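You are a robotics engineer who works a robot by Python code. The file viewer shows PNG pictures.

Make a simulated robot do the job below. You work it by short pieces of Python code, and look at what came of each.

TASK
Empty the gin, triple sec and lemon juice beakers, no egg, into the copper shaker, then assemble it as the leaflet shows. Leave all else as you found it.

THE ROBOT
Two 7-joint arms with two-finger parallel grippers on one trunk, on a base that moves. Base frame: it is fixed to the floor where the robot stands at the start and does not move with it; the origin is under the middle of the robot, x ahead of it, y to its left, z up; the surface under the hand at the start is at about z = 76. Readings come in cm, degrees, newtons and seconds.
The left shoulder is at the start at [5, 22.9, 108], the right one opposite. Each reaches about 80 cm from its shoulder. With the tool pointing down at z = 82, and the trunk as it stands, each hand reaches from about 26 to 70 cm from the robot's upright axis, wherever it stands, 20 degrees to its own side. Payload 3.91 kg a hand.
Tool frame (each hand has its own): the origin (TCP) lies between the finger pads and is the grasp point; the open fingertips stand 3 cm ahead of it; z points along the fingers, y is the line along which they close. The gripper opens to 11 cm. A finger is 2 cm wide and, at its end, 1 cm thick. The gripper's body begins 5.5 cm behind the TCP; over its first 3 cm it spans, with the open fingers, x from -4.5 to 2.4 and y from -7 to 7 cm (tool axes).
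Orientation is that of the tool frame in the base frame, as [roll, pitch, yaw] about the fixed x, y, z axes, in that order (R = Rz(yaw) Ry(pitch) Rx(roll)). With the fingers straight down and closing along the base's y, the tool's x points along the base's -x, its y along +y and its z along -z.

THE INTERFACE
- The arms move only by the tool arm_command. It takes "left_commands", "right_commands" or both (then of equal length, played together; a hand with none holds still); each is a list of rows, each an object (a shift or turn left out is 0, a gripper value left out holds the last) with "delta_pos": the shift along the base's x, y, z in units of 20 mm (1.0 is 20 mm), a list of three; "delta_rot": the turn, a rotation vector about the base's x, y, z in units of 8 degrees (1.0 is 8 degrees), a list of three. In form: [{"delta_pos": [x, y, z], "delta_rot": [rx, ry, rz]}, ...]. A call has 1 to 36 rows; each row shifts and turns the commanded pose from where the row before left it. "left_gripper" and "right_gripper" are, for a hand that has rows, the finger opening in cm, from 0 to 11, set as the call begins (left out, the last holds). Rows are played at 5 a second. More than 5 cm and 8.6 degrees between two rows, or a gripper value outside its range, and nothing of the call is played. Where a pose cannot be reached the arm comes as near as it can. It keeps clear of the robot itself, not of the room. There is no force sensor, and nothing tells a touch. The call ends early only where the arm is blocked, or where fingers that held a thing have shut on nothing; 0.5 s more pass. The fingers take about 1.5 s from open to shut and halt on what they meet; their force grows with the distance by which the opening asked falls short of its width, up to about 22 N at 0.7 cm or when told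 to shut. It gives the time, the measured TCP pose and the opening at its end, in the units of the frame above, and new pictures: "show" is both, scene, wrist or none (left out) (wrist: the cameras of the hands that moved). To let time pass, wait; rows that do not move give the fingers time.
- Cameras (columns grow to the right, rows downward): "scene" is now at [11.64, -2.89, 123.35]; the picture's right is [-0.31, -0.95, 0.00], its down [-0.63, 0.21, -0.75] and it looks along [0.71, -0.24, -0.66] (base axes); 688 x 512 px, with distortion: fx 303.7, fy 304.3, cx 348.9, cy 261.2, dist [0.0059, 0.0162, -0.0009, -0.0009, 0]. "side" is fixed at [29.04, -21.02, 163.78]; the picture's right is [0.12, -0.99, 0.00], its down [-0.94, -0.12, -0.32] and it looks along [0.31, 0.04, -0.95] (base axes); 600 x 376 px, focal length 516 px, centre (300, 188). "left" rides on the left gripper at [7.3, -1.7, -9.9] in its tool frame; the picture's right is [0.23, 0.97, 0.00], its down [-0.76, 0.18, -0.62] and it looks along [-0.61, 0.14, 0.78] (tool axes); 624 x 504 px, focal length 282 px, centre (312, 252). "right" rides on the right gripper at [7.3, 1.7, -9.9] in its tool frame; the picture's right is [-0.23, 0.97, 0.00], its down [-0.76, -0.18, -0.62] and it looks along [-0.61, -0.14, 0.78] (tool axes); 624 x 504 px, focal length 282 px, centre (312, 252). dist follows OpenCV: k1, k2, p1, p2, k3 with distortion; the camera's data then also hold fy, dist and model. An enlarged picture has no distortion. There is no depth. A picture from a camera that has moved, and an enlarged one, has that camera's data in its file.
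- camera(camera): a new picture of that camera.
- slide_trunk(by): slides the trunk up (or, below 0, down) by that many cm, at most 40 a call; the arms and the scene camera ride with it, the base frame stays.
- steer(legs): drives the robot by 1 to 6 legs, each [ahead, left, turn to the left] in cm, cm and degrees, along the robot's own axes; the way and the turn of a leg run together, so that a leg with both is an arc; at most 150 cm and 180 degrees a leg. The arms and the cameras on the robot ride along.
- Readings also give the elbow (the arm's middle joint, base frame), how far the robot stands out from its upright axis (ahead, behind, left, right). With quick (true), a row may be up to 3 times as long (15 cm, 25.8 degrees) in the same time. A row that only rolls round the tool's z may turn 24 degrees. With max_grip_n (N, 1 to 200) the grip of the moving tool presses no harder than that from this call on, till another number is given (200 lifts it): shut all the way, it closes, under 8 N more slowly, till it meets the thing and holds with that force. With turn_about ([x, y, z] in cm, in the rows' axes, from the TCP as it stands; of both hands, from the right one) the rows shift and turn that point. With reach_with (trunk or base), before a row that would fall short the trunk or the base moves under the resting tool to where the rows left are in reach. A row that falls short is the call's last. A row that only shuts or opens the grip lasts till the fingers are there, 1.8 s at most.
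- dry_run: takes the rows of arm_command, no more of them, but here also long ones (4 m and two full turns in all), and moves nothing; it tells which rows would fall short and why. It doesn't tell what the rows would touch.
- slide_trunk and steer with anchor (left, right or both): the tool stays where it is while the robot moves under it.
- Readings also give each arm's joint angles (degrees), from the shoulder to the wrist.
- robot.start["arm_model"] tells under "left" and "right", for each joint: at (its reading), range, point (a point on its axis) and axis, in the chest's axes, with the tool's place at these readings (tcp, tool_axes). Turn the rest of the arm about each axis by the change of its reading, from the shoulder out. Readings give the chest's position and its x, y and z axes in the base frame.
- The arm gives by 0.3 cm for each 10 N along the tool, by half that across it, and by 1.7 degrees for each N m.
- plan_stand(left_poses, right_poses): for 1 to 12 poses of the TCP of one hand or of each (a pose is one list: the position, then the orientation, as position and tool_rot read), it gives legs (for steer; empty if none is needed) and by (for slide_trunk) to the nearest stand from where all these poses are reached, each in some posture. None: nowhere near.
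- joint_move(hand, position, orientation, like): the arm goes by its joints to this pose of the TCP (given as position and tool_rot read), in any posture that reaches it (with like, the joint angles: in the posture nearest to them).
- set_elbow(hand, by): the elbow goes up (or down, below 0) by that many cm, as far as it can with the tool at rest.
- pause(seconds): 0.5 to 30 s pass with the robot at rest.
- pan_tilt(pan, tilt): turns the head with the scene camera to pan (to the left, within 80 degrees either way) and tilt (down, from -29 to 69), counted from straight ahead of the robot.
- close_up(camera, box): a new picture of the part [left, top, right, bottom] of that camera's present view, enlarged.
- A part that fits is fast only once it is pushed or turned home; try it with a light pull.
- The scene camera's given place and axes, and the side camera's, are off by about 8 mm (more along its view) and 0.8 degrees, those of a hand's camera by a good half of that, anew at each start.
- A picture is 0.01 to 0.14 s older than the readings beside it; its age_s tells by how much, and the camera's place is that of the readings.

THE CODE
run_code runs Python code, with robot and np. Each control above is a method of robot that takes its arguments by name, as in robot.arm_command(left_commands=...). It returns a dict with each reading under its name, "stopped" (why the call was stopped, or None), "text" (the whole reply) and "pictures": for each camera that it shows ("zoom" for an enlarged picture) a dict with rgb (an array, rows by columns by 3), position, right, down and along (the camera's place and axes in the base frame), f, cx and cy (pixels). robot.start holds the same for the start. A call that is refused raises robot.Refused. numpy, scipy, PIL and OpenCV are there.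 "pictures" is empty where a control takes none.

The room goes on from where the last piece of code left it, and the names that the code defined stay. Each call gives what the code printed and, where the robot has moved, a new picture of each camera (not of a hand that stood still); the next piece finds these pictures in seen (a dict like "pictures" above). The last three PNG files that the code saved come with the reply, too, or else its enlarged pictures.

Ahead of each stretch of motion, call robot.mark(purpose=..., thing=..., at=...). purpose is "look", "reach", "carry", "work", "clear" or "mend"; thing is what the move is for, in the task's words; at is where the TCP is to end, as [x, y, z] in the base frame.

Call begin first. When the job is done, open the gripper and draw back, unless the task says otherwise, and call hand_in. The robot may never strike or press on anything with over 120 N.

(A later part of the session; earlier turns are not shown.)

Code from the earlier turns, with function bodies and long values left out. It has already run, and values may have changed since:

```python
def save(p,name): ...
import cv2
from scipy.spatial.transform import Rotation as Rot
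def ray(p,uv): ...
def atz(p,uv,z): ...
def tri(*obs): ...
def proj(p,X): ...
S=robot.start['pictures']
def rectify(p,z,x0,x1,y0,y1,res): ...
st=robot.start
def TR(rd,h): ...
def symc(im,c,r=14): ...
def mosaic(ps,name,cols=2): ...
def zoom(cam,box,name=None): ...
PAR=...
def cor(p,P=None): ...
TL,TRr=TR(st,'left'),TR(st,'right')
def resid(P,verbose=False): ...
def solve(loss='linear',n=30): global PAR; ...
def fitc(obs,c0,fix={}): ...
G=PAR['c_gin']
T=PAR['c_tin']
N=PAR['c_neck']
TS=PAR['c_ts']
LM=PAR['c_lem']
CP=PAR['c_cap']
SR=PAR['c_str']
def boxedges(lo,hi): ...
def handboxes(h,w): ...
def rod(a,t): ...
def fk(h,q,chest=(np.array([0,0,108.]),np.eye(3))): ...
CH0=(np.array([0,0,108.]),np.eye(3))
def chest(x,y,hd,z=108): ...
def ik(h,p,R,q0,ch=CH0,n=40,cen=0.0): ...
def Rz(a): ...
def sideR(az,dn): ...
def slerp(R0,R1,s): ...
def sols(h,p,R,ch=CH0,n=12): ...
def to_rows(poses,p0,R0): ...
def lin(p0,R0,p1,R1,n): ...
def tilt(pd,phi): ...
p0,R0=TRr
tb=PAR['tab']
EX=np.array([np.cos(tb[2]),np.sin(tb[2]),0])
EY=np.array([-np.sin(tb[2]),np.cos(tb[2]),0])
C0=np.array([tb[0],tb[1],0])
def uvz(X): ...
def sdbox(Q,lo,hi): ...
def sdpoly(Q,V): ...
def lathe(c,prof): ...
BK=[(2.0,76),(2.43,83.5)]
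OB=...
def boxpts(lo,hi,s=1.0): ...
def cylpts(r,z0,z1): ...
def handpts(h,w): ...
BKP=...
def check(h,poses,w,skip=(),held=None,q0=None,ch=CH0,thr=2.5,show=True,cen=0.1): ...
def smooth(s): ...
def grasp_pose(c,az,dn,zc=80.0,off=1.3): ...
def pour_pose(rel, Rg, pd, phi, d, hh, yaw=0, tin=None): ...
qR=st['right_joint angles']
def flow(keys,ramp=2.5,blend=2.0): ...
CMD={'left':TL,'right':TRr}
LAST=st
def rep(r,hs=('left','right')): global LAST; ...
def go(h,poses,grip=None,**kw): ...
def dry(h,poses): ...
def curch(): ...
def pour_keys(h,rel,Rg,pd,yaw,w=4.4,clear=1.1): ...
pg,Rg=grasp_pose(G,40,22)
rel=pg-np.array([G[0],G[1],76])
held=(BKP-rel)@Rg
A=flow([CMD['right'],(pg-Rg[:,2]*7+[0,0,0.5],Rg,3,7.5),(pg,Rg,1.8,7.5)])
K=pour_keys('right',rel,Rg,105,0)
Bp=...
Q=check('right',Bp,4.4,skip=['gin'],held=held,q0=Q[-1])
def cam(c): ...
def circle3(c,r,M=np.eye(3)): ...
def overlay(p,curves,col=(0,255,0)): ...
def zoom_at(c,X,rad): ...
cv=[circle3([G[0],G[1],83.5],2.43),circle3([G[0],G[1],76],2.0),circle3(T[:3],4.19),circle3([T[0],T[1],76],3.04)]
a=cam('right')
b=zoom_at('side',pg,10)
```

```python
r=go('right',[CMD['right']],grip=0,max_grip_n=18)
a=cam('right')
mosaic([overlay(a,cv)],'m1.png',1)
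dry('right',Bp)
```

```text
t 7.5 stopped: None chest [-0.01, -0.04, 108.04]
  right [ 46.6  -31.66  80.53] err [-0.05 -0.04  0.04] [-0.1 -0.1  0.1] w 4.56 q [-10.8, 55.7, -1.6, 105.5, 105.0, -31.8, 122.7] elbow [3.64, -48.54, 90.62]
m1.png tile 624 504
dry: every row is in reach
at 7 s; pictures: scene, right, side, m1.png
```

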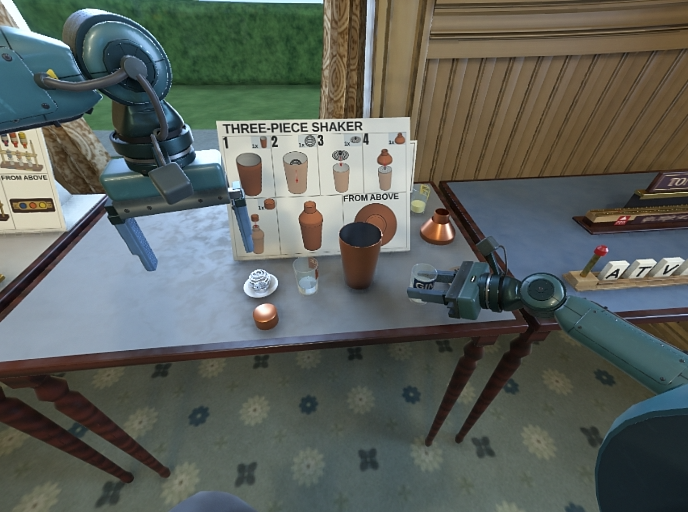

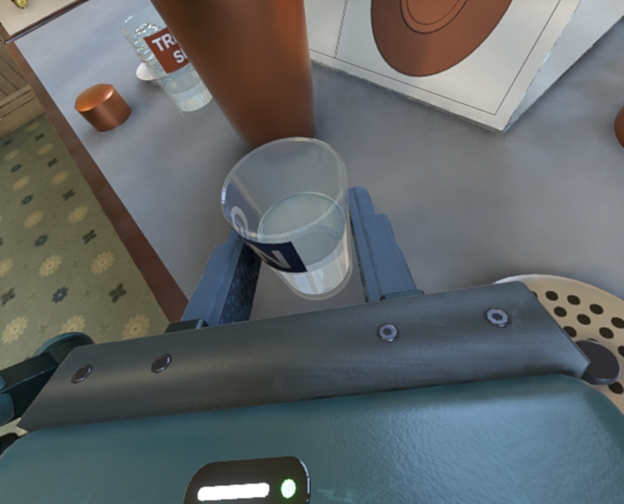

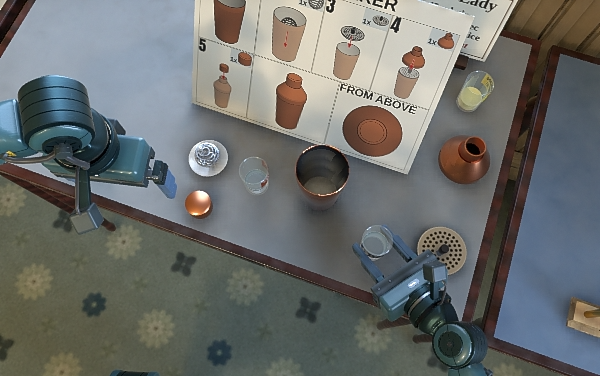

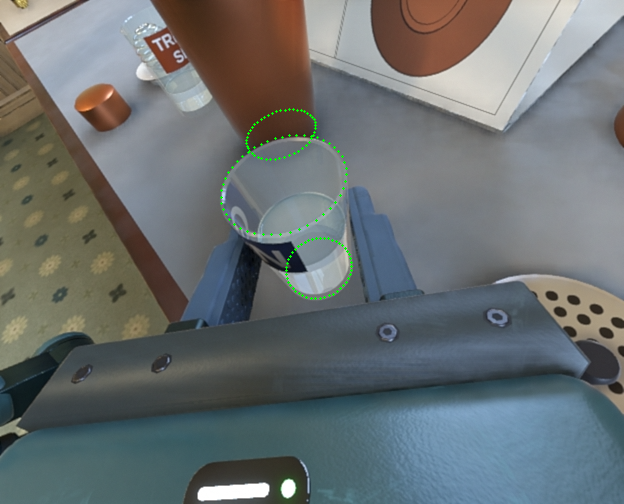

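```python
def pour_keys(h,rel,Rg,pd,yaw,w=4.56,clear=1.0):
    held=(BKP-rel)@Rg;L=np.vstack(list(handpts(h,w).values())+[held]);out=[]
    for phi,d in [(35,3.2),(52,1.9),(65,1.7),(80,1.6),(95,1.4),(110,1.1),(120,0.9)]:
        hh=1.6
        while True:
            p,R=pour_pose(rel,Rg,pd,phi,d,hh,yaw)
            if OB['tin'](L@R.T+p).min()>clear: break
            hh+=0.1
        out.append((p,R));print(phi,round(hh,1),end='; ')
    print();return out
K=pour_keys('right',rel,Rg,105,0)
B1=flow([(pg,Rg),(pg+[0,0,4],Rg,2,6),(pg+[3,1.2,11],slerp(Rg,K[0][1],0.3),2.5,6),(*K[0],2.2,5)])
check('right',B1,4.56,skip=['gin'],held=held)
robot.mark(purpose='carry',thing='gin beaker',at=K[0][0].round(1).tolist())
r=go('right',B1)
def heldcv(h,rel,Rg):
    t,R=TR(LAST,h);M=R@Rg.T
    return [circle3(t+M@(np.array([0,0,7.5])-rel),2.43,M),circle3(t-M@rel,2.0,M),circle3(T[:3],4.19)]
c=heldcv('right',rel,Rg)
mosaic([overlay(cam('right'),c),overlay(zoom_at('side',T[:3],9),c)],'m1.png')
```

```text
35 5.1; 52 4.5; 65 3.6; 80 2.9; 95 2.0; 110 1.6; 120 1.6; 
{'fing-tin': (1.1, 11), 'held-table': (0.1, 0), 'held-tin': (2.3, 10)}
t 10.5 stopped: None chest [-0.01, -0.05, 108.04]
  right [ 57.1  -28.35  92.89] err [-0.08 -0.09  0.07] [-0.1  0.1  0. ] w 4.53 q [34.6, 55.4, -27.1, 107.4, 56.0, -52.0, 153.2] elbow [16.88, -48.08, 93.83]
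m1.png tile 624 504
at 11 s; pictures: scene, right, side, m1.png
```

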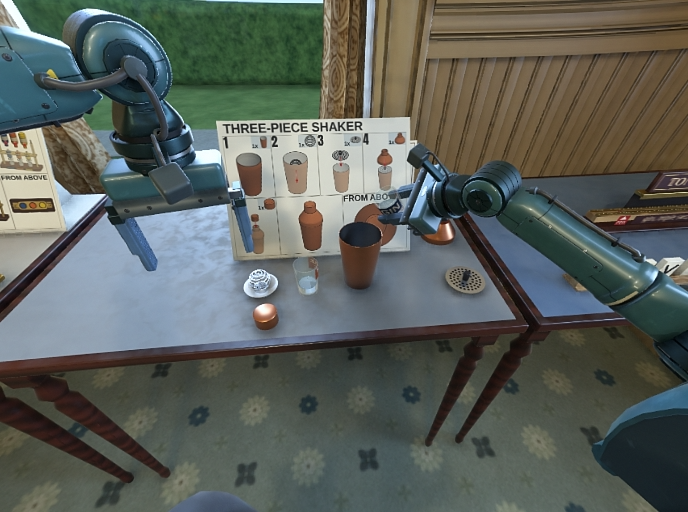

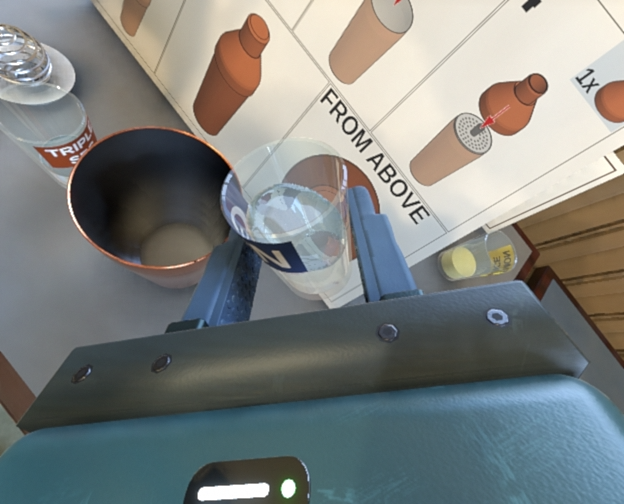

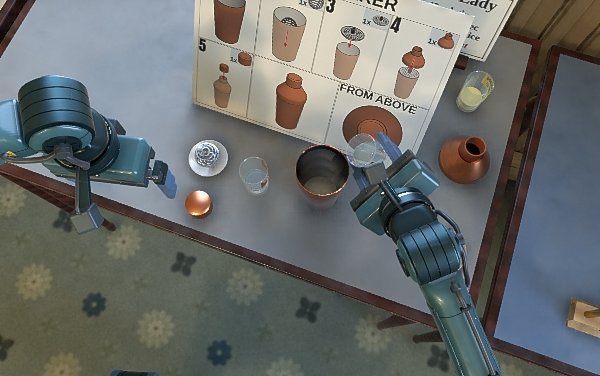

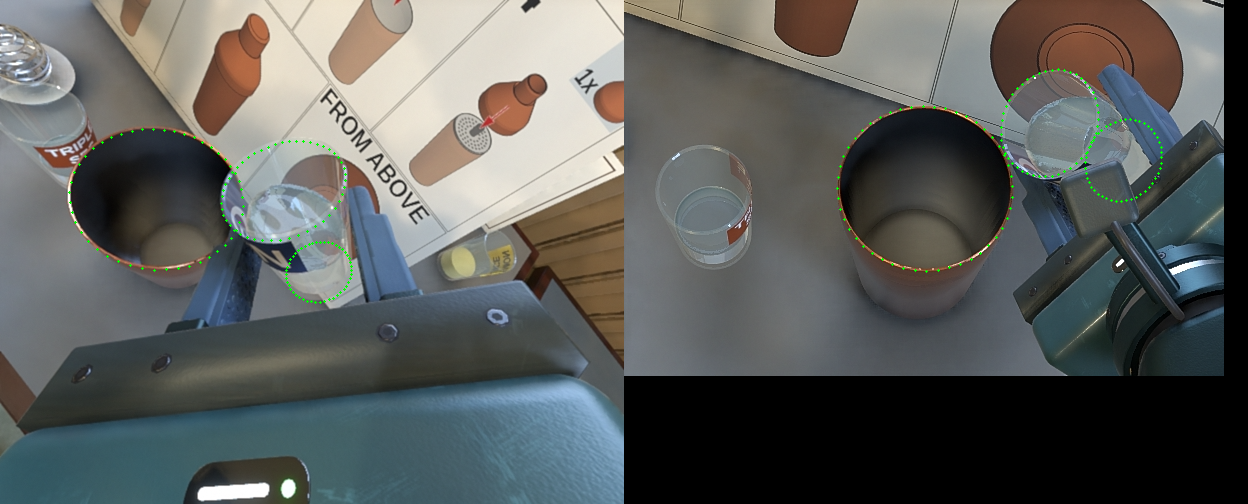

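```python
B2=flow([K[0],(*K[1],2,5)]+[(*k,2,3.2) for k in K[2:5]]+[(*k,2,4.5) for k in K[5:]]);B2+=[B2[-1]]*5
check('right',B2,4.56,skip=['gin'],held=held);print(len(B2));dry('right',B2)
robot.mark(purpose='work',thing='pour gin beaker into copper shaker',at=K[-1][0].round(1).tolist())
r=go('right',B2)
mosaic([zoom('right',[130,60,430,320]),zoom_at('side',T[:3],9),zoom_at('scene',T[:3],10)],'m1.png')
```

```text
{'fing-tin': (1.0, 10), 'held-tin': (1.6, 22)}
31
dry: every row is in reach
t 17.6 stopped: None chest [-0.1, -0.04, 108.07]
  right [ 55.67 -23.13  94.14] err [-0.14  0.01 -0.01] [-0.  -0.2 -0.1] w 4.52 q [46.4, 44.4, -60.3, 117.8, -17.8, -81.5, 131.0] elbow [22.65, -43.19, 92.58]
m1.png tile 688 510
at 18 s; pictures: scene, right, side, m1.png
```

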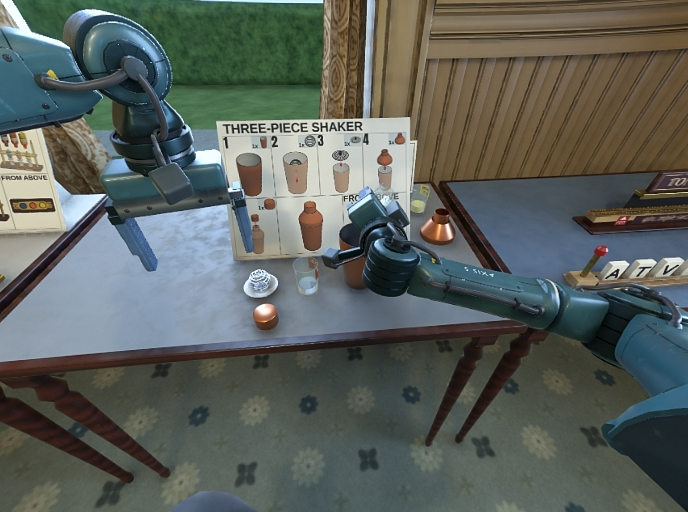

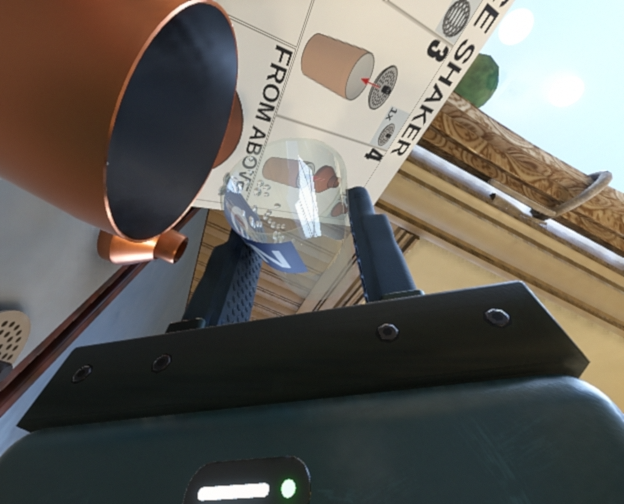

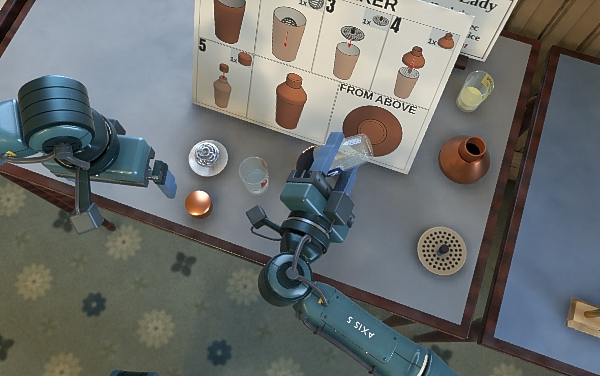

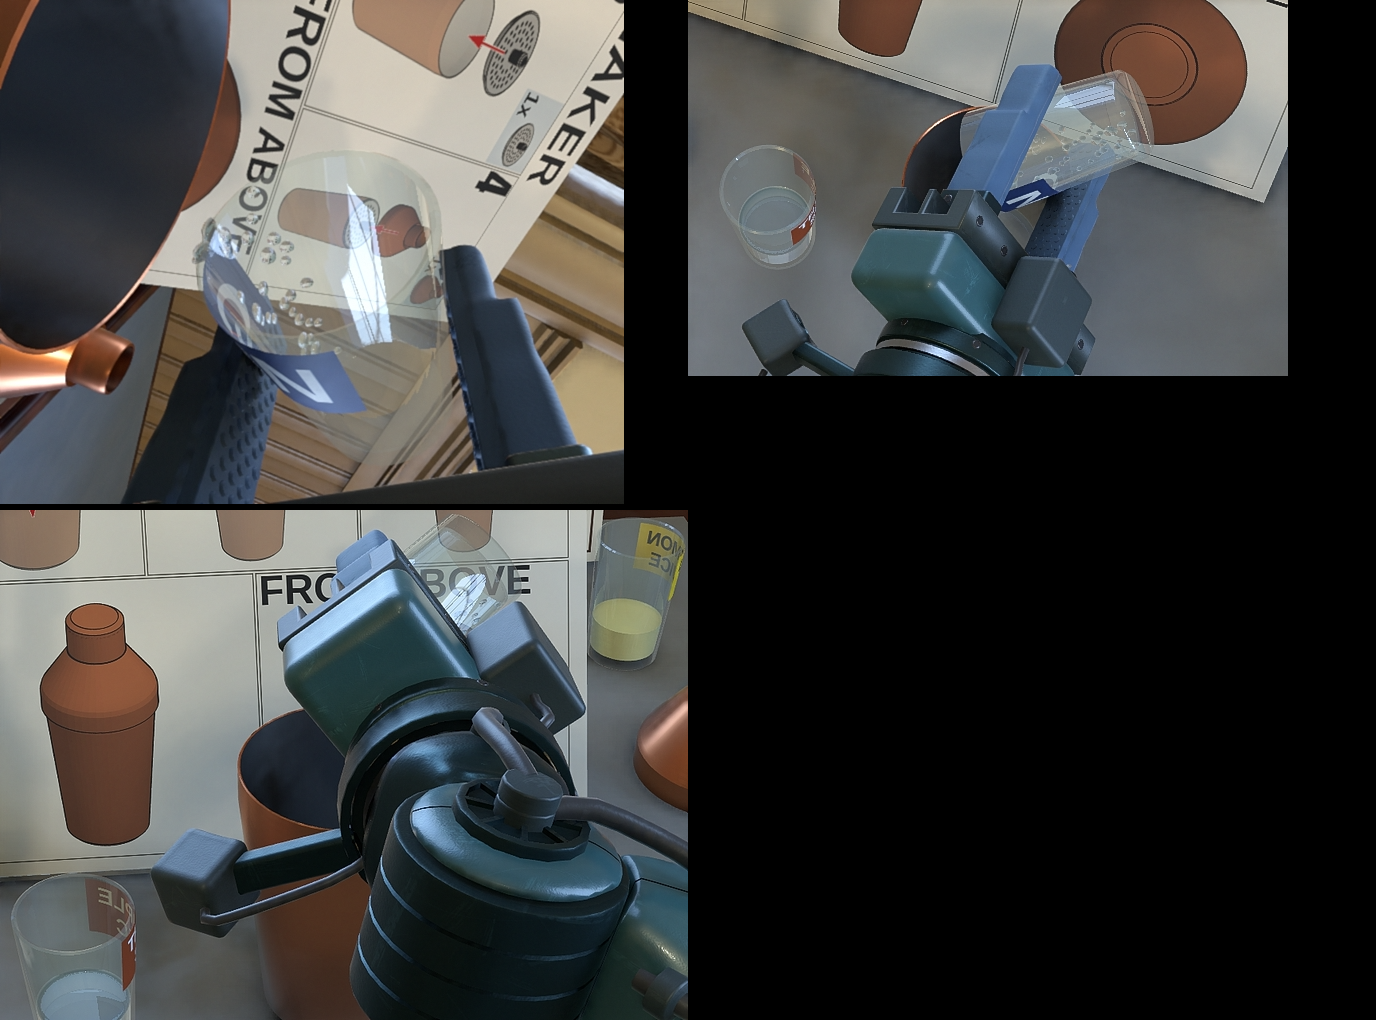

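```python
B3=flow([K[-1]]+[(*k,3,7.5) for k in K[-2::-1]]+[(pg+[3,1.0,11.5],slerp(Rg,K[0][1],0.3),3,7),(pg+[0,0,3],Rg,3,6),(pg+[0,0,0.8],Rg,1.5,6),(pg+[0,0,-0.03],Rg,0.5,6)])
check('right',B3,4.56,skip=['gin'],held=held);print(len(B3));dry('right',B3)
robot.mark(purpose='carry',thing='gin beaker',at=pg.round(1).tolist())
r=go('right',B3)
mosaic([overlay(cam('right'),cv),zoom_at('side',[53,-25,82],10)],'m1.png')
```

```text
{'fing-table': (2.4, 24), 'fing-tin': (1.0, 7), 'body-table': (2.3, 24), 'held-table': (-0.0, 24), 'held-tin': (1.6, 1)}
25
dry: every row is in reach
t 22.7 stopped: None chest [0.04, 0.03, 108.02]
  right [ 46.58 -31.68  80.52] err [-0.07 -0.06  0.06] [-0.2 -0.   0. ] w 4.52 q [-10.5, 58.7, -4.2, 105.7, 108.3, -28.8, 121.5] elbow [4.08, -49.59, 91.7]
m1.png tile 624 504
at 23 s; pictures: scene, right, side, m1.png
```

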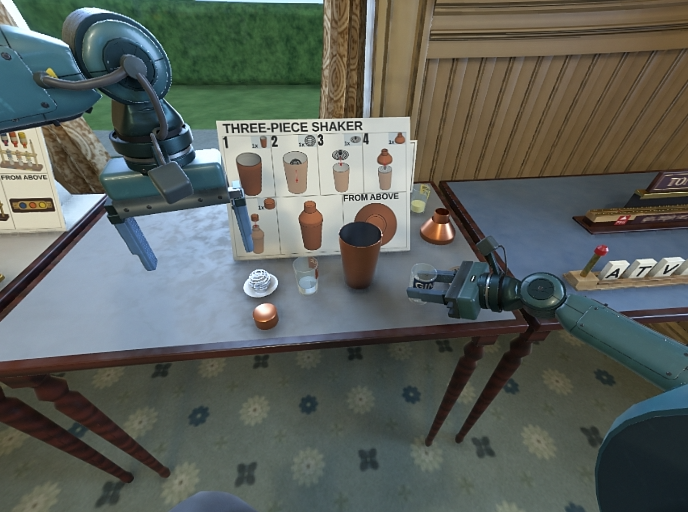

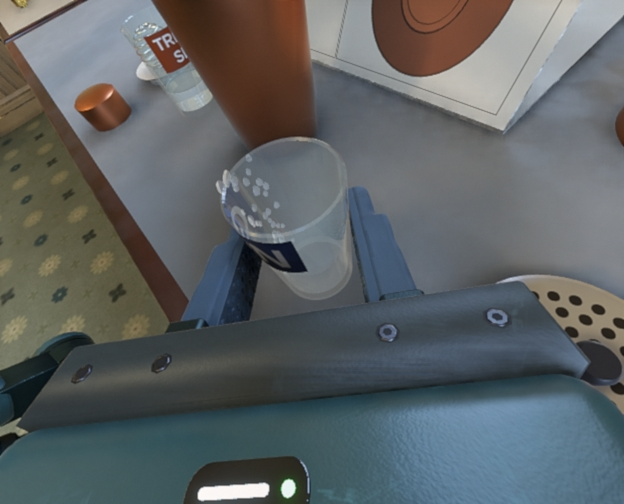

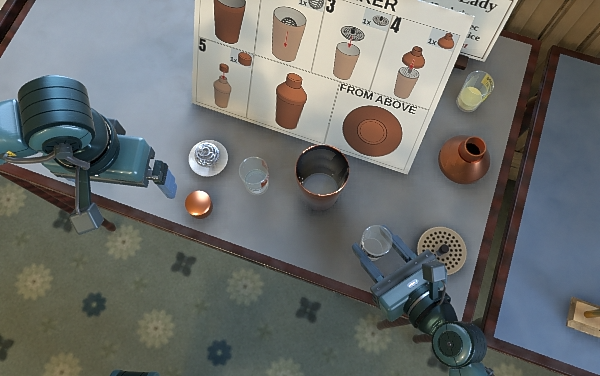

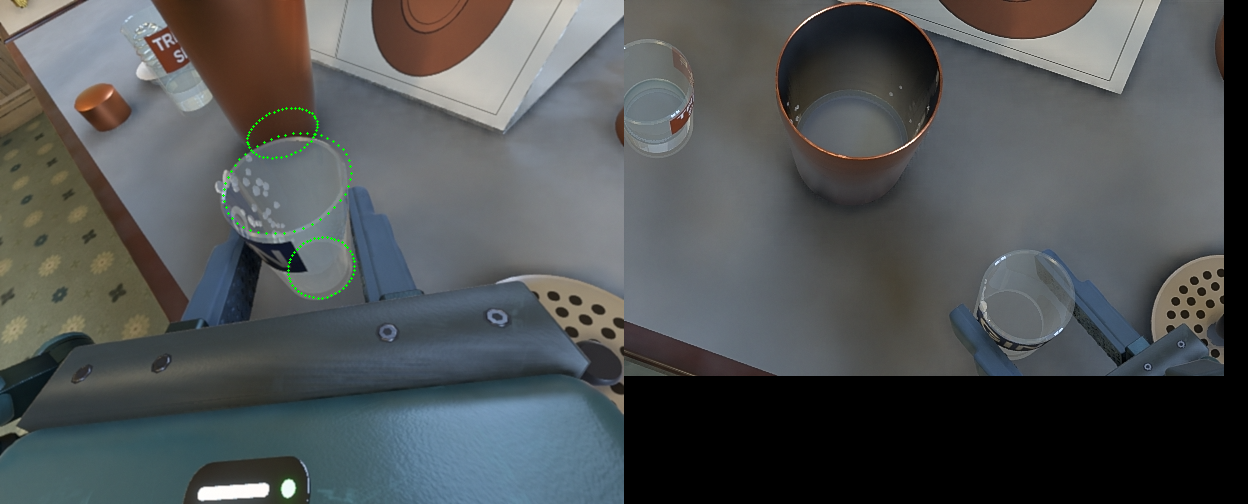

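```python
qR=LAST['right_joint angles'];qL=LAST['left_joint angles']
for az,dn,pd,yaw in [(-35,25,-100,0),(-40,27,-105,0),(-55,28,-120,0),(-45,28,-115,0),(-35,24,-115,-10)]:
    pt,Rt=grasp_pose(TS,az,dn);relt=pt-np.array([TS[0],TS[1],76]);heldt=(BKP-relt)@Rt
    print('==',az,dn,pd,yaw,np.degrees(Rot.from_matrix(Rt@CMD['left'][1].T).as_rotvec()).round())
    A=flow([CMD['left'],(pt-Rt[:,2]*7+[0,0,0.5],Rt,3,7.5),(pt,Rt,1.8,7.5)])
    Q=check('left',A,8,q0=qL);print(len(A),Q[-1].round())
    Kt=pour_keys('left',relt,Rt,pd,yaw)
    Bp=flow([(pt,Rt),(pt+[0,0,4],Rt,2,6),(pt+[0,-1,11],slerp(Rt,Kt[0][1],0.3),2.5,6)]+[(*k,2,5) for k in Kt])
    Q=check('left',Bp,4.56,skip=['ts'],held=heldt,q0=Q[-1]);print(Q[10].round(),Q[-1].round(),Kt[-1][0]-19*Kt[-1][1][:,2])
    dry('left',A+Bp)
for bx,by,hd,az,dn in [(10,-12,0,35,28),(12,-12,0,35,25),(12,-14,0,35,25),(10,-18,-8,32,26),(12,-10,0,30,28)]:
    ch=chest(bx,by,hd)
    pl,Rl=grasp_pose(LM,az,dn);rell=pl-np.array([LM[0],LM[1],76]);heldl=(BKP-rell)@Rl
    print('==',bx,by,hd,az,dn)
    W0=(np.array([60,-56,94.]),Rl)
    q=check('right',lin(np.array([46.6+bx,-31.7+by,80.5]),Rg,*W0,8),8,q0=qR,ch=ch,show=False)[-1]
    A=flow([W0,(pl-Rl[:,2]*7+[0,0,1.5],Rl,3,7.5),(pl,Rl,1.8,7.5)])
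    Q=check('right',A,7.5,q0=q,ch=ch);print(len(A),q.round(),Q[-1].round())
    Kl=pour_keys('right',rell,Rl,115,12)
    Bp=flow([(pl,Rl),(pl+[-1,0,5],Rl,2,6),(np.array([62,-43,92]),Rl,2.5,6)]+[(*k,2,5) for k in Kl])
    Q=check('right',Bp,4.56,skip=['lem'],held=heldl,q0=Q[-1],ch=ch);print(Q[::6].round(),Q[-1].round())
```

```text
2.   24.]
35 5.1; 52 4.6; 65 3.7; 80 2.9; 95 1.9; 110 1.6; 120 1.6; 
{'fing-table': (2.5, 0), 'fing-tin': (1.0, 18), 'body-cap': (0.5, 0), 'held-table': (0.1, 0), 'held-tin': (1.6, 27), 'ikerr': 16.0, 'maxstep': 7}
[  73.    0.  -78.   82. -155.   71.   26.] [  83.  -21. -111.   44. -162.   98.  -21.] [ 38.15265829 -25.42649957  95.96640498]
dry: left hand would fall short: row 31, 32, 33, 34, 35, 36 (row 31: joint 2, 7 at its end (1 is at the shoulder); short by 0.5 cm and 5.0 degrees; no clear posture reaches the last pose from here; it does with the base 0.0 cm ahead and -10.0 to the left; it does with the tool turned by [-1.0, -2.0, -15.0] degrees about the base axes; with reach_with the robot looks for a place from which the rows are in reach)
== -55 28 -120 0 [-66.  34. 110.]
{'fing-table': (2.3, 25), 'fing-ts': (1.7, 22), 'fing-ball': (1.6, 25), 'body-cap': (0.6, 25), 'body-ball': (1.7, 25), 'ikerr': 0.0, 'maxstep': 15}
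26 [  56.   17.  -75.   82. -134.   27.   12.]
35 5.1; 52 4.6; 65 3.7; 80 2.8; 95 1.9; 110 1.6; 120 1.6; 
{'fing-table': (2.5, 0), 'fing-tin': (0.9, 19), 'body-tin': (2.4, 30), 'body-cap': (0.7, 0), 'body-ball': (1.8, 0), 'held-table': (0.1, 0), 'held-tin': (1.6, 27), 'ikerr': 7.48, 'maxstep': 7}
[  77.    5.  -81.   79. -141.   55.   12.] [  88.  -21. -115.   57. -162.   87.  -17.] [ 37.6082412  -20.84494873  95.74939625]
dry: left hand would fall short: row 34, 35, 36 (row 34: joint 2, 5 at its end (1 is at the shoulder); short by 0.4 cm and 4.0 degrees; the last pose is in reach with the trunk moved by -10.0 cm; with reach_with the robot looks for a place from which the rows are in reach)
== -45 28 -115 0 [-71.  29. 119.]
{'fing-table': (2.3, 26), 'fing-ts': (1.7, 23), 'fing-dish': (2.5, 26), 'fing-ball': (1.9, 26), 'body-cap': (0.5, 26), 'ikerr': 0.0, 'maxstep': 13}
27 [  49.   14.  -68.   85. -156.   36.   29.]
35 5.1; 52 4.5; 65 3.7; 80 2.8; 95 2.0; 110 1.6; 120 1.6; 
{'fing-table': (2.5, 0), 'fing-tin': (1.0, 13), 'body-tin': (2.0, 30), 'body-cap': (0.7, 0), 'held-table': (0.1, 0), 'held-tin': (1.6, 28), 'ikerr': 9.94, 'maxstep': 7}
[  75.    2.  -81.   81. -152.   63.   24.] [  87.  -21. -118.   55. -162.   90.  -12.] [ 37.43838846 -21.5700774   94.49831216]
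dry: left hand would fall short: row 34, 35, 36 (row 34: joint 2, 5 at its end (1 is at the shoulder); short by 1.0 cm and 11.0 degrees; no clear posture reaches the last pose from here; it does with the base -7.1 cm ahead and -7.1 to the left; it does with the tool turned by [0.0, -2.0, -15.0] degrees about the base axes; with reach_with the robot looks for a place from which the rows are in reach)
== -35 24 -115 -10 [-81.  25. 125.]
{'fing-table': (2.4, 27), 'fing-ts': (1.7, 24), 'fing-dish': (2.2, 27), 'fing-ball': (2.0, 26), 'body-cap': (0.3, 26), 'ikerr': 4.48, 'maxstep': 13}
28 [  28.    0.  -43.   88. -162.   43.   16.]
35 5.1; 52 4.5; 65 3.6; 80 2.8; 95 2.0; 110 1.6; 120 1.6; 
{'fing-tin': (1.0, 18), 'body-tin': (2.4, 30), 'body-cap': (0.4, 0), 'held-table': (0.1, 0), 'held-tin': (1.6, 28), 'ikerr': 7.08, 'maxstep': 13}
[  82.    5.  -91.   84. -152.   56.   36.] [  89.  -21. -117.   59. -162.   87.  -13.] [ 37.33061175 -20.42010661  95.31905112]
dry: left hand would fall short: row 33, 34, 35, 36 (row 33: joint 2, 7 at its end (1 is at the shoulder); short by 0.5 cm and 5.0 degrees; another posture of the arm reaches the last pose; with reach_with the robot looks for a place from which the rows are in reach)
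== 10 -12 0 35 28
{'fing-table': (2.3, 12), 'fing-lem': (1.4, 9), 'fing-dome': (0.4, 10), 'fing-leaf': (1.9, 12), 'fing-card': (2.4, 12), 'body-dome': (-0.0, 10), 'arm-rack': (1.1, 8), 'ikerr': 0.0, 'maxstep': 10}
13 [ -4.  74.  10.  95. 115. -47. 133.] [ 42.  37. -23.  56.  92. -48. 121.]
35 5.1; 52 4.6; 65 3.7; 80 2.8; 95 2.0; 110 1.6; 120 1.6; 
{'fing-table': (2.5, 0), 'fing-tin': (1.0, 25), 'fing-dome': (1.8, 1), 'fing-leaf': (2.5, 7), 'body-tin': (2.2, 37), 'body-dome': (-0.0, 0), 'held-table': (0.1, 0), 'held-tin': (1.6, 35), 'held-dome': (1.6, 7), 'arm-rack': (2.0, 5), 'ikerr': 0.0, 'maxstep': 7}
[[ 41.  37. -23.  56.  91. -48. 121.]
 [ 30.  50. -18.  86.  84. -49. 146.]
 [ 17.  57. -12. 117.  67. -51. 167.]
 [ 27.  37. -24. 130.  34. -77. 161.]
 [ 28.  27. -33. 134.   5. -89. 143.]
 [ 23.  21. -43. 133. -25. -87. 123.]
 [ 18.  17. -49. 129. -48. -79. 108.]] [ 17.  17. -48. 129. -49. -78. 107.]
== 12 -12 0 35 25
{'fing-table': (2.4, 12), 'fing-lem': (1.4, 9), 'fing-dome': (0.2, 10), 'fing-leaf': (1.9, 12), 'fing-card': (2.4, 12), 'body-dome': (-0.0, 10), 'arm-rack': (-0.1, 8), 'ikerr': 0.0, 'maxstep': 11}
13 [-15.  70.  23.  99. 115. -48. 131.] [ 35.  39. -20.  62.  95. -46. 120.]
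35 5.1; 52 4.5; 65 3.7; 80 2.8; 95 2.0; 110 1.6; 120 1.6; 
{'fing-tin': (1.0, 26), 'fing-dome': (1.7, 1), 'fing-leaf': (2.5, 7), 'body-tin': (2.5, 37), 'body-dome': (-0.1, 1), 'held-table': (0.1, 0), 'held-tin': (1.6, 35), 'held-dome': (1.7, 7), 'arm-table': (2.2, 27), 'arm-rack': (0.8, 4), 'ikerr': 0.0, 'maxstep': 7}
[[ 35.  39. -20.  63.  94. -46. 121.]
 [ 23.  52. -14.  91.  87. -45. 144.]
 [  9.  60.  -7. 121.  68. -45. 166.]
 [ 22.  38. -21. 134.  35. -74. 161.]
 [ 23.  27. -30. 138.   6. -88. 141.]
 [ 19.  22. -41. 137. -23. -87. 121.]
 [ 14.  18. -48. 134. -47. -79. 105.]] [ 13.  17. -48. 133. -47. -78. 104.]
== 12 -14 0 35 25
{'fing-table': (2.4, 12), 'fing-lem': (1.4, 9), 'fing-dome': (0.2, 10), 'fing-leaf': (1.9, 12), 'fing-card': (2.4, 12), 'body-dome': (-0.0, 10), 'arm-rack': (-0.8, 9), 'ikerr': 0.0, 'maxstep': 12}
13 [-16.  71.  22. 102. 113. -45. 135.] [ 35.  40. -23.  66.  94. -43. 124.]
35 5.1; 52 4.5; 65 3.7; 80 2.8; 95 2.0; 110 1.6; 120 1.6; 
{'fing-tin': (1.0, 26), 'fing-dome': (1.7, 1), 'fing-leaf': (2.5, 7), 'body-tin': (2.5, 37), 'body-dome': (-0.1, 1), 'held-table': (0.1, 0), 'held-tin': (1.6, 35), 'held-dome': (1.7, 7), 'arm-table': (1.4, 27), 'arm-rack': (-0.4, 0), 'ikerr': 0.01, 'maxstep': 7}
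[[ 35.  39. -23.  66.  93. -43. 124.]
 [ 25.  52. -18.  94.  85. -42. 149.]
 [ 12.  56.  -9. 123.  63. -48. 170.]
 [ 23.  34. -23. 134.  31. -78. 161.]
 [ 24.  23. -33. 137.   2. -90. 141.]
 [ 21.  18. -44. 135. -26. -88. 120.]
 [ 16.  15. -51. 131. -49. -80. 105.]] [ 15.  14. -50. 131. -49. -79. 104.]
== 10 -18 -8 32 26
{'fing-table': (2.4, 12), 'fing-lem': (1.4, 9), 'fing-dome': (-0.0, 10), 'fing-leaf': (1.8, 12), 'body-dome': (-0.5, 11), 'arm-rack': (-1.0, 8), 'ikerr': 0.0, 'maxstep': 6}
13 [ 28.  63. -21. 102.  94. -44. 152.] [ 46.  23. -30.  55.  81. -41. 129.]
35 5.1; 52 4.5; 65 3.7; 80 2.8; 95 2.0; 110 1.6; 120 1.6; 
{'fing-table': (2.5, 0), 'fing-tin': (1.0, 20), 'fing-dome': (1.4, 1), 'fing-leaf': (2.5, 7), 'body-tin': (2.2, 37), 'body-dome': (-0.5, 0), 'held-table': (0.1, 0), 'held-tin': (1.6, 35), 'held-dome': (1.7, 7), 'arm-rack': (-0.2, 5), 'ikerr': 0.0, 'maxstep': 8}
[[ 46.  23. -30.  56.  80. -42. 129.]
 [ 38.  33. -26.  87.  66. -49. 156.]
 [ 27.  29. -19. 116.  46. -65. 167.]
 [ 29.  12. -32. 122.  18. -81. 154.]
 [ 28.   6. -42. 124.  -8. -85. 137.]
 [ 25.   5. -51. 121. -32. -80. 121.]
 [ 22.   4. -58. 117. -51. -74. 110.]] [ 22.   3. -57. 117. -51. -73. 109.]
== 12 -10 0 30 28
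{'fing-table': (2.3, 12), 'fing-lem': (1.4, 9), 'fing-dome': (0.3, 10), 'fing-leaf': (1.7, 12), 'body-dome': (-0.7, 12), 'arm-rack': (1.5, 9), 'ikerr': 0.0, 'maxstep': 16}
13 [-20.  72.  27.  99. 111. -46. 137.] [ 36.  43. -25.  65.  91. -42. 129.]
35 5.1; 52 4.5; 65 3.6; 80 2.7; 95 2.1; 110 1.6; 120 1.6; 
{'fing-table': (2.5, 0), 'fing-tin': (1.0, 25), 'fing-dome': (1.4, 0), 'fing-leaf': (2.4, 7), 'body-tin': (1.8, 37), 'body-dome': (-0.5, 0), 'held-table': (0.1, 0), 'held-tin': (1.6, 35), 'held-dome': (1.7, 7), 'arm-rack': (2.1, 1), 'ikerr': 0.04, 'maxstep': 7}
[[ 36.  43. -24.  65.  91. -42. 130.]
 [ 25.  56. -18.  93.  83. -42. 153.]
 [  7.  55.  -1. 122.  62. -53. 170.]
 [ 18.  35. -16. 136.  29. -78. 160.]
 [ 17.  24. -26. 139.  -1. -85. 139.]
 [ 11.  20. -35. 138. -30. -77. 120.]
 [  6.  18. -42. 134. -52. -67. 109.]] [  6.  18. -41. 134. -52. -66. 108.]
at 23 s; pictures: scene, side
```

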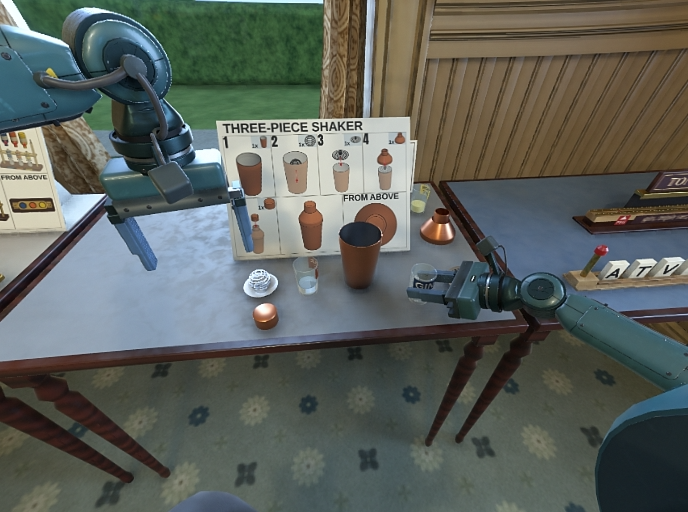

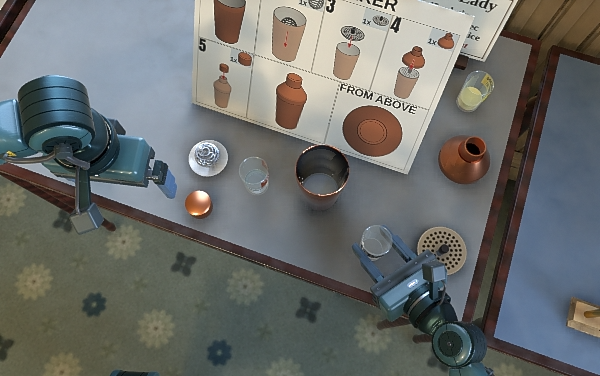

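```python
import io,contextlib
OB['rack']=lambda X:np.minimum.reduce([sdbox(uvz(X),(3,-60,76),(12,-14,78.7)),sdbox(uvz(X),(7,-21.5,76),(11,-17.5,85.7)),sdbox(uvz(X),(5,-60,76),(12,-21,83))])
def mincl(h,poses,w,skip):
    L=np.vstack(list(handpts(h,w).values()));X=np.vstack([L@R.T+p for p,R in poses])
    d={o:f(X).min() for o,f in OB.items() if o not in skip};o=min(d,key=d.get);return f'{d[o]:.1f}{o[:3]}'
print('lemon')
for az in (25,35,45,55,65):
    print(az,[mincl('right',[grasp_pose(LM,az,dn,80.5,1.5)],7,['lem']) for dn in (25,30,35,40,45)])
print('ts')
for az in (-15,-25,-35,-45,-55,-65):
    print(az,[mincl('left',[grasp_pose(TS,az,dn,80.5,1.5)],7,['ts']) for dn in (25,30,35,40,45)])
b1=zoom('side',[80,316,200,376]);b2=zoom('scene',[130,420,330,512])
mosaic([b1,b2],'m1.png')
print(LAST['stands out'],[atz(cor(S['side']),uv,z).round(1) for uv in[(110,371),(158,372)] for z in(10,30)])
```

```text
lemon
25 ['-0.6dom', '-0.1dom', '0.6dom', '1.3dom', '1.6dom']
35 ['0.0dom', '0.1dom', '0.6dom', '1.1dom', '1.7dom']
45 ['1.2dom', '1.5dom', '1.5dom', '1.7dom', '2.0dom']
55 ['2.3car', '2.3car', '2.3car', '2.3car', '2.3car']
65 ['2.3car', '2.2car', '2.2car', '2.2car', '2.2car']
ts
-15 ['2.6cap', '2.5dis', '2.5dis', '2.5dis', '2.5dis']
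-25 ['1.6cap', '2.0cap', '2.6cap', '2.6dis', '2.6dis']
-35 ['0.7cap', '1.4cap', '2.1cap', '2.8bal', '2.7tab']
-45 ['0.7cap', '1.4cap', '2.1cap', '2.8tab', '2.7tab']
-55 ['0.7cap', '1.4cap', '2.1cap', '2.8tab', '2.7tab']
-65 ['0.7cap', '1.4bal', '1.9bal', '2.5bal', '2.7tab']
m1.png tile 688 510
[52.3, 29.5, 37.5, 56.2] [array([18.2, 31.5, 10. ]), array([19.6, 24.7, 30. ]), array([19.6, 18.1, 10. ]), array([20.8, 13. , 30. ])]
at 23 s; pictures: m1.png
```

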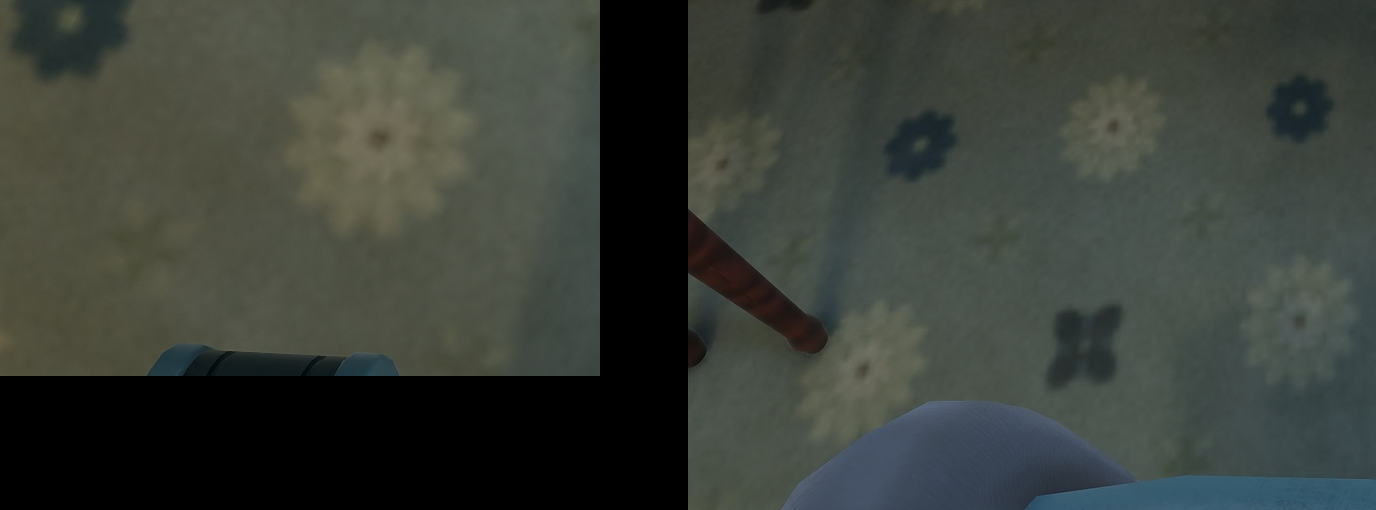

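```python
def quiet(f,*a,**k):
    with contextlib.redirect_stdout(io.StringIO()): return f(*a,**k)
def back(ps,ch): return [(ch[1].T@(p-ch[0])+[0,0,108],ch[1].T@R) for p,R in ps]
def fwd(P,ch): return (ch[1]@(P[0]-[0,0,108])+ch[0],ch[1]@P[1])
def dry(h,poses):
    if len(poses)>36: poses=[poses[int(i)] for i in np.linspace(0,len(poses)-1,36).round()]
    print('dry:',robot.dry_run(**{h+'_commands':to_rows(poses,*CMD[h])})['text'][:190])
for bx,by,hd in [(12,-16,0),(10,-22,0)]:
  ch=chest(bx,by,hd);print('######',bx,by,hd)
  for az,dn,pd,yaw in [(-55,30,-120,0),(-45,30,-120,-10),(-25,27,-115,-25)]:
    pt,Rt=grasp_pose(TS,az,dn,80.5,1.5);relt=pt-np.array([TS[0],TS[1],76]);heldt=(BKP-relt)@Rt
    print('== L',az,dn,pd,yaw)
    A=flow([fwd(CMD['left'],ch),(pt-Rt[:,2]*7+[0,0,1.5],Rt,3,7.5),(pt,Rt,1.8,7.5)])
    Q=check('left',A,7.5,q0=qL,ch=ch,thr=1.5);qa=Q[-1].round()
    Kt=quiet(pour_keys,'left',relt,Rt,pd,yaw)
    Bp=flow([(pt,Rt),(pt+[0,0,4],Rt,2,6),(pt+[0,-1,11],slerp(Rt,Kt[0][1],0.3),2.5,6)]+[(*k,2,5) for k in Kt])
    Q=check('left',Bp,4.56,skip=['ts','table'],held=heldt,q0=Q[-1],ch=ch,thr=1.5);print(qa,Q[10].round(),Q[-1].round())
    dry('left',back(A+Bp,ch))
  for az,dn,pd,yaw in [(47,32,120,5),(47,36,125,10)]:
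    pl,Rl=grasp_pose(LM,az,dn,80.5,1.5);rell=pl-np.array([LM[0],LM[1],76]);heldl=(BKP-rell)@Rl
    print('== R',az,dn,pd,yaw)
    W=(np.array([48,-39,94.]),Rl);A0=flow([CMD['right'],(pg-Rg[:,2]*6+[0,0,2],Rg,2,6),(*W,3,6)])
    q=check('right',A0,8,q0=qR,show=False)[-1]
    A=flow([fwd(W,ch),(pl-Rl[:,2]*5+[0,0,5],Rl,3,7.5),(pl,Rl,1.8,7.5)])
    Q=check('right',A,7.5,q0=q,ch=ch,thr=1.5);qa=Q[-1].round()
    Kl=quiet(pour_keys,'right',rell,Rl,pd,yaw)
    Bp=flow([(pl,Rl),(pl+[-1,0,7],Rl,2,6),(np.array([62,-43,93]),Rl,2.5,6)]+[(*k,2,5) for k in Kl])
    Q=check('right',Bp,4.56,skip=['lem','table'],held=heldl,q0=Q[-1],ch=ch,thr=1.5);print(qa,Q[18].round(),Q[-1].round(),np.abs(Q).max(0).round())
    dry('right',A0[::3]+back(A+Bp,ch))
```

```text
###### 12 -16 0
== L -55 30 -120 0
{'fing-ts': (1.4, 22), 'body-cap': (1.4, 25), 'ikerr': 0.0, 'maxstep': 15}
{'fing-tin': (1.0, 16), 'ikerr': 0.0, 'maxstep': 6}
[  41.   53.  -68.  119. -136.   28.   14.] [  62.   35.  -67.  125. -145.   72.   13.] [ 110.  -15. -128.  112. -145.  111.   16.]
dry: every row is in reach
== L -45 30 -120 -10
{'fing-ts': (1.4, 23), 'body-cap': (1.4, 26), 'ikerr': 0.0, 'maxstep': 13}
{'fing-tin': (1.0, 16), 'ikerr': 0.0, 'maxstep': 6}
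[  32.   49.  -60.  124. -155.   38.   30.] [  59.   34.  -64.  126. -147.   74.   12.] [ 109.  -15. -128.  112. -145.  111.   15.]
dry: every row is in reach
== L -25 27 -115 -25
{'fing-ts': (1.4, 25), 'ikerr': 3.26, 'maxstep': 25}
{'fing-tin': (1.0, 13), 'ikerr': 4.53, 'maxstep': 27}
[ -14.  -21.   -8.  128. -162.   60.  -35.] [  53.   33.  -63.  130. -156.   78.   21.] [ 110.  -16. -127.  111. -140.  111.   16.]
dry: left hand would fall short: row 13, 14, 15, 16, 17, 18, 19, 20, 21, 22, 23, 24, 25, 26 (row 13: joint 4, 5 at its end (1 is at the shoulder); short by 0.6 cm and 5.0 degrees; another posture
== R 47 32 120 5
{'fing-lem': (1.4, 10), 'ikerr': 0.0, 'maxstep': 10}
{'fing-tin': (1.0, 21), 'arm-table': (0.7, 32), 'ikerr': 0.0, 'maxstep': 7}
[ 44.  38. -27.  58.  94. -58. 118.] [ 34.  39. -32. 130.  38. -79. 169.] [ 18.  13. -57. 126. -56. -81. 110.] [ 45.  61.  59. 134.  93.  97. 170.]
dry: every row is in reach
== R 47 36 125 10
{'fing-lem': (1.3, 10), 'ikerr': 0.0, 'maxstep': 9}
{'fing-tin': (1.0, 27), 'arm-table': (0.8, 34), 'ikerr': 0.0, 'maxstep': 7}
[ 46.  38. -29.  58.  90. -59. 122.] [ 39.  40. -36. 128.  43. -79. 167.] [ 20.  16. -59. 126. -57. -79. 114.] [ 47.  61.  61. 133.  90.  97. 168.]
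dry: every row is in reach
###### 10 -22 0
== L -55 30 -120 0
{'fing-ts': (1.4, 22), 'body-cap': (1.4, 25), 'ikerr': 0.0, 'maxstep': 9}
{'fing-tin': (1.0, 16), 'ikerr': 0.01, 'maxstep': 6}
[  51.   62.  -78.  115. -113.   18.   -3.] [  64.   47.  -68.  125. -137.   62.    8.] [ 107.   -1. -130.  119. -156.  111.   12.]
dry: every row is in reach
== L -45 30 -120 -10
{'fing-ts': (1.4, 23), 'body-cap': (1.4, 26), 'ikerr': 0.0, 'maxstep': 16}
{'fing-tin': (1.0, 16), 'ikerr': 0.02, 'maxstep': 7}
[  36.   59.  -63.  120. -143.   27.   25.] [  58.   45.  -61.  126. -139.   66.    6.] [ 107.   -1. -130.  119. -156.  111.   12.]
dry: every row is in reach
== L -25 27 -115 -25
{'fing-ts': (1.4, 25), 'ikerr': 0.49, 'maxstep': 24}
{'fing-tin': (1.0, 13), 'ikerr': 0.1, 'maxstep': 9}
[  -5.   12.  -13.  126. -162.   55.   -6.] [  31.   28.  -33.  130. -153.   80.   -7.] [ 106.   -1. -128.  118. -153.  112.   11.]
dry: every row is in reach
== R 47 32 120 5
{'fing-lem': (1.3, 11), 'arm-rack': (1.4, 12), 'ikerr': 0.0, 'maxstep': 10}
{'fing-tin': (1.0, 21), 'arm-table': (0.8, 33), 'ikerr': 0.01, 'maxstep': 7}
[ 47.  32. -31.  58.  88. -53. 124.] [ 37.  24. -36. 124.  28. -85. 167.] [ 24.   4. -61. 115. -58. -83. 112.] [ 48.  50.  62. 125.  88.  97. 170.]
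dry: every row is in reach
== R 47 36 125 10
{'fing-lem': (1.3, 11), 'ikerr': 0.0, 'maxstep': 8}
{'fing-tin': (1.0, 27), 'arm-table': (0.8, 35), 'ikerr': 0.01, 'maxstep': 7}
[ 49.  32. -33.  58.  84. -56. 128.] [ 42.  25. -39. 121.  33. -85. 166.] [ 25.   6. -63. 115. -58. -81. 115.] [ 50.  49.  64. 123.  84.  97. 170.]
dry: every row is in reach
at 23 s; pictures: scene, side
```

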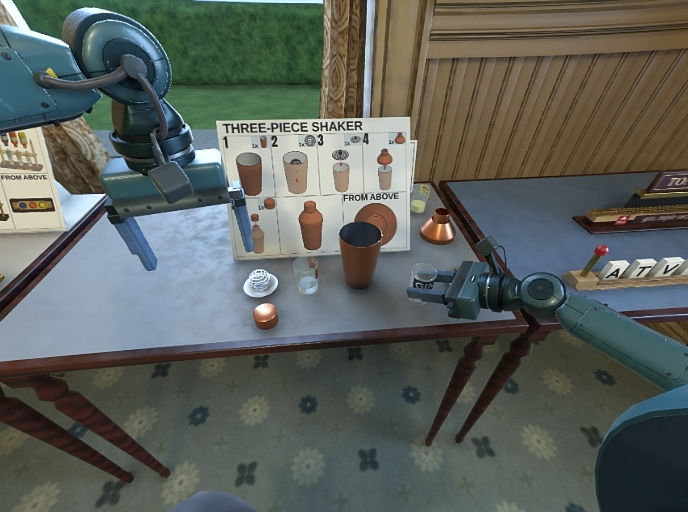

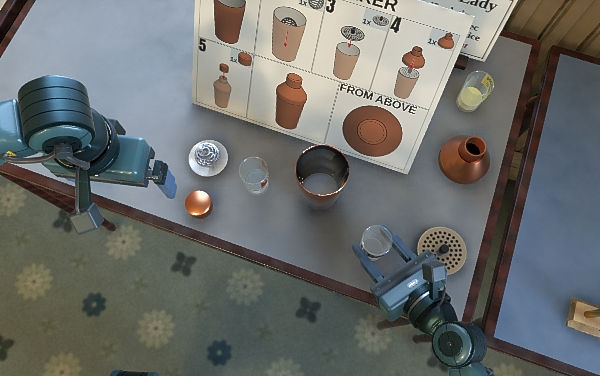

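```python
pl,Rl=grasp_pose(LM,47,32,80.5,1.5)
W=(np.array([47,-38,94.]),Rl)
A0=flow([CMD['right'],(pg-Rg[:,2]*2.5+[0,0,6],Rg,2.2,6),(*W,3,6)])
check('right',A0,7.5,q0=qR)
robot.mark(purpose='clear',thing='gin beaker',at=W[0].tolist())
r=go('right',[CMD['right']],grip=7.5)
r=go('right',A0)
sh=np.array([10.5,-18,0])
for h,w in(('left',11),('right',7.5)): check(h,lin(*CMD[h],CMD[h][0]+sh,CMD[h][1],10),w,thr=8)
print(LAST['stands out'],LAST['robot x, y, heading'])
```

```text
{'fing-gin': (1.3, 3), 'body-table': (2.5, 0), 'ikerr': 0.0, 'maxstep': 6}
t 23.5 stopped: None chest [0.05, 0.03, 108.02]
  right [ 46.58 -31.67  80.51] err [-0.07 -0.05  0.05] [-0.2  0.1 -0.1] w 7.53 q [-10.5, 58.7, -4.2, 105.7, 108.3, -28.8, 121.6] elbow [4.08, -49.59, 91.7]
t 25.9 stopped: None chest [0.08, 0.01, 108.07]
  right [ 46.94 -38.06  94.02] err [-0.06 -0.06  0.02] [-0.   0.1  0.2] w 7.53 q [-11.1, 82.2, 10.4, 102.3, 125.3, -47.7, 126.7] elbow [6.03, -53.91, 103.89]
{}
{}
[52.5, 29.5, 37.5, 59.3] [0.03, -0.06, -0.1]
at 26 s; pictures: scene, right, side
```

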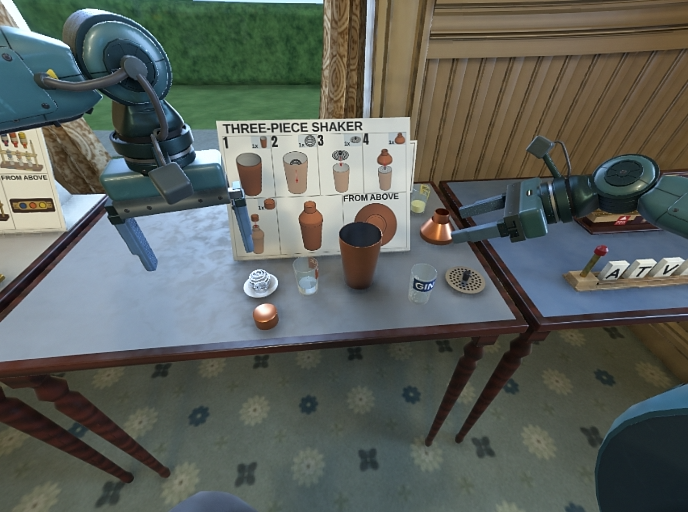

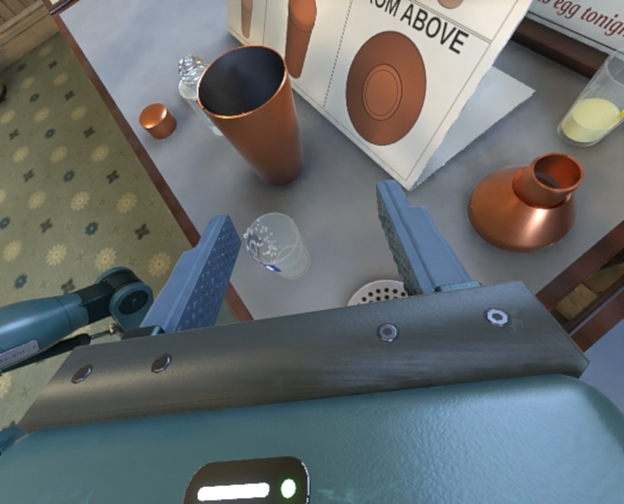

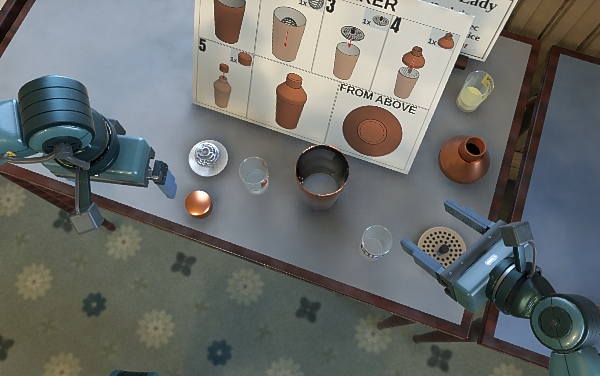

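```python
pt,Rt=grasp_pose(TS,-52,31,80.5,1.5)
robot.mark(purpose='reach',thing='triple sec beaker',at=pt.round(1).tolist())
r=robot.steer(legs=[[10.5,-18,0]])
for h in CMD: CMD[h]=TR(r,h)
rep(r);print(r['robot x, y, heading'],r['chest axes'])
ALL=[circle3(T[:3],4.19),circle3([TS[0],TS[1],83.5],2.43),circle3([LM[0],LM[1],83.5],2.43),circle3([LM[0],LM[1],76],2.0),circle3([G[0],G[1],83.5],2.43),circle3(N[:3],1.8),circle3([N[0],N[1],76],4.52),circle3(SR[:3],4.17),circle3(CP[:3],2.21),circle3(PAR['c_dish'][:3],3.51)]
mosaic([overlay(cam(c),ALL) for c in('scene','right','left')]+[zoom('right',[330,0,624,220])],'m1.png')
```

```text
t 28.0 stopped: None chest [10.35, -18.39, 108.0]
  left [ 58.31 -13.31  99.41] err [0. 0. 0.] [0. 0. 0.] w 11.03 q [103.4, 19.9, -89.6, 85.5, -77.8, 95.9, -113.7] elbow [44.13, 13.05, 114.82]
  right [ 57.4  -56.61  93.81] err [0. 0. 0.] [0. 0. 0.] w 7.53 q [-11.0, 82.2, 10.3, 102.3, 125.3, -47.7, 126.7] elbow [16.62, -71.95, 103.94]
[10.29, -18.8, -0.0] [[1.0, 0.0, -0.0007], [0.0, 1.0, 0.0006], [0.0007, -0.0006, 1.0]]
m1.png tile 688 512
at 28 s; pictures: scene, right, left, side, m1.png
```

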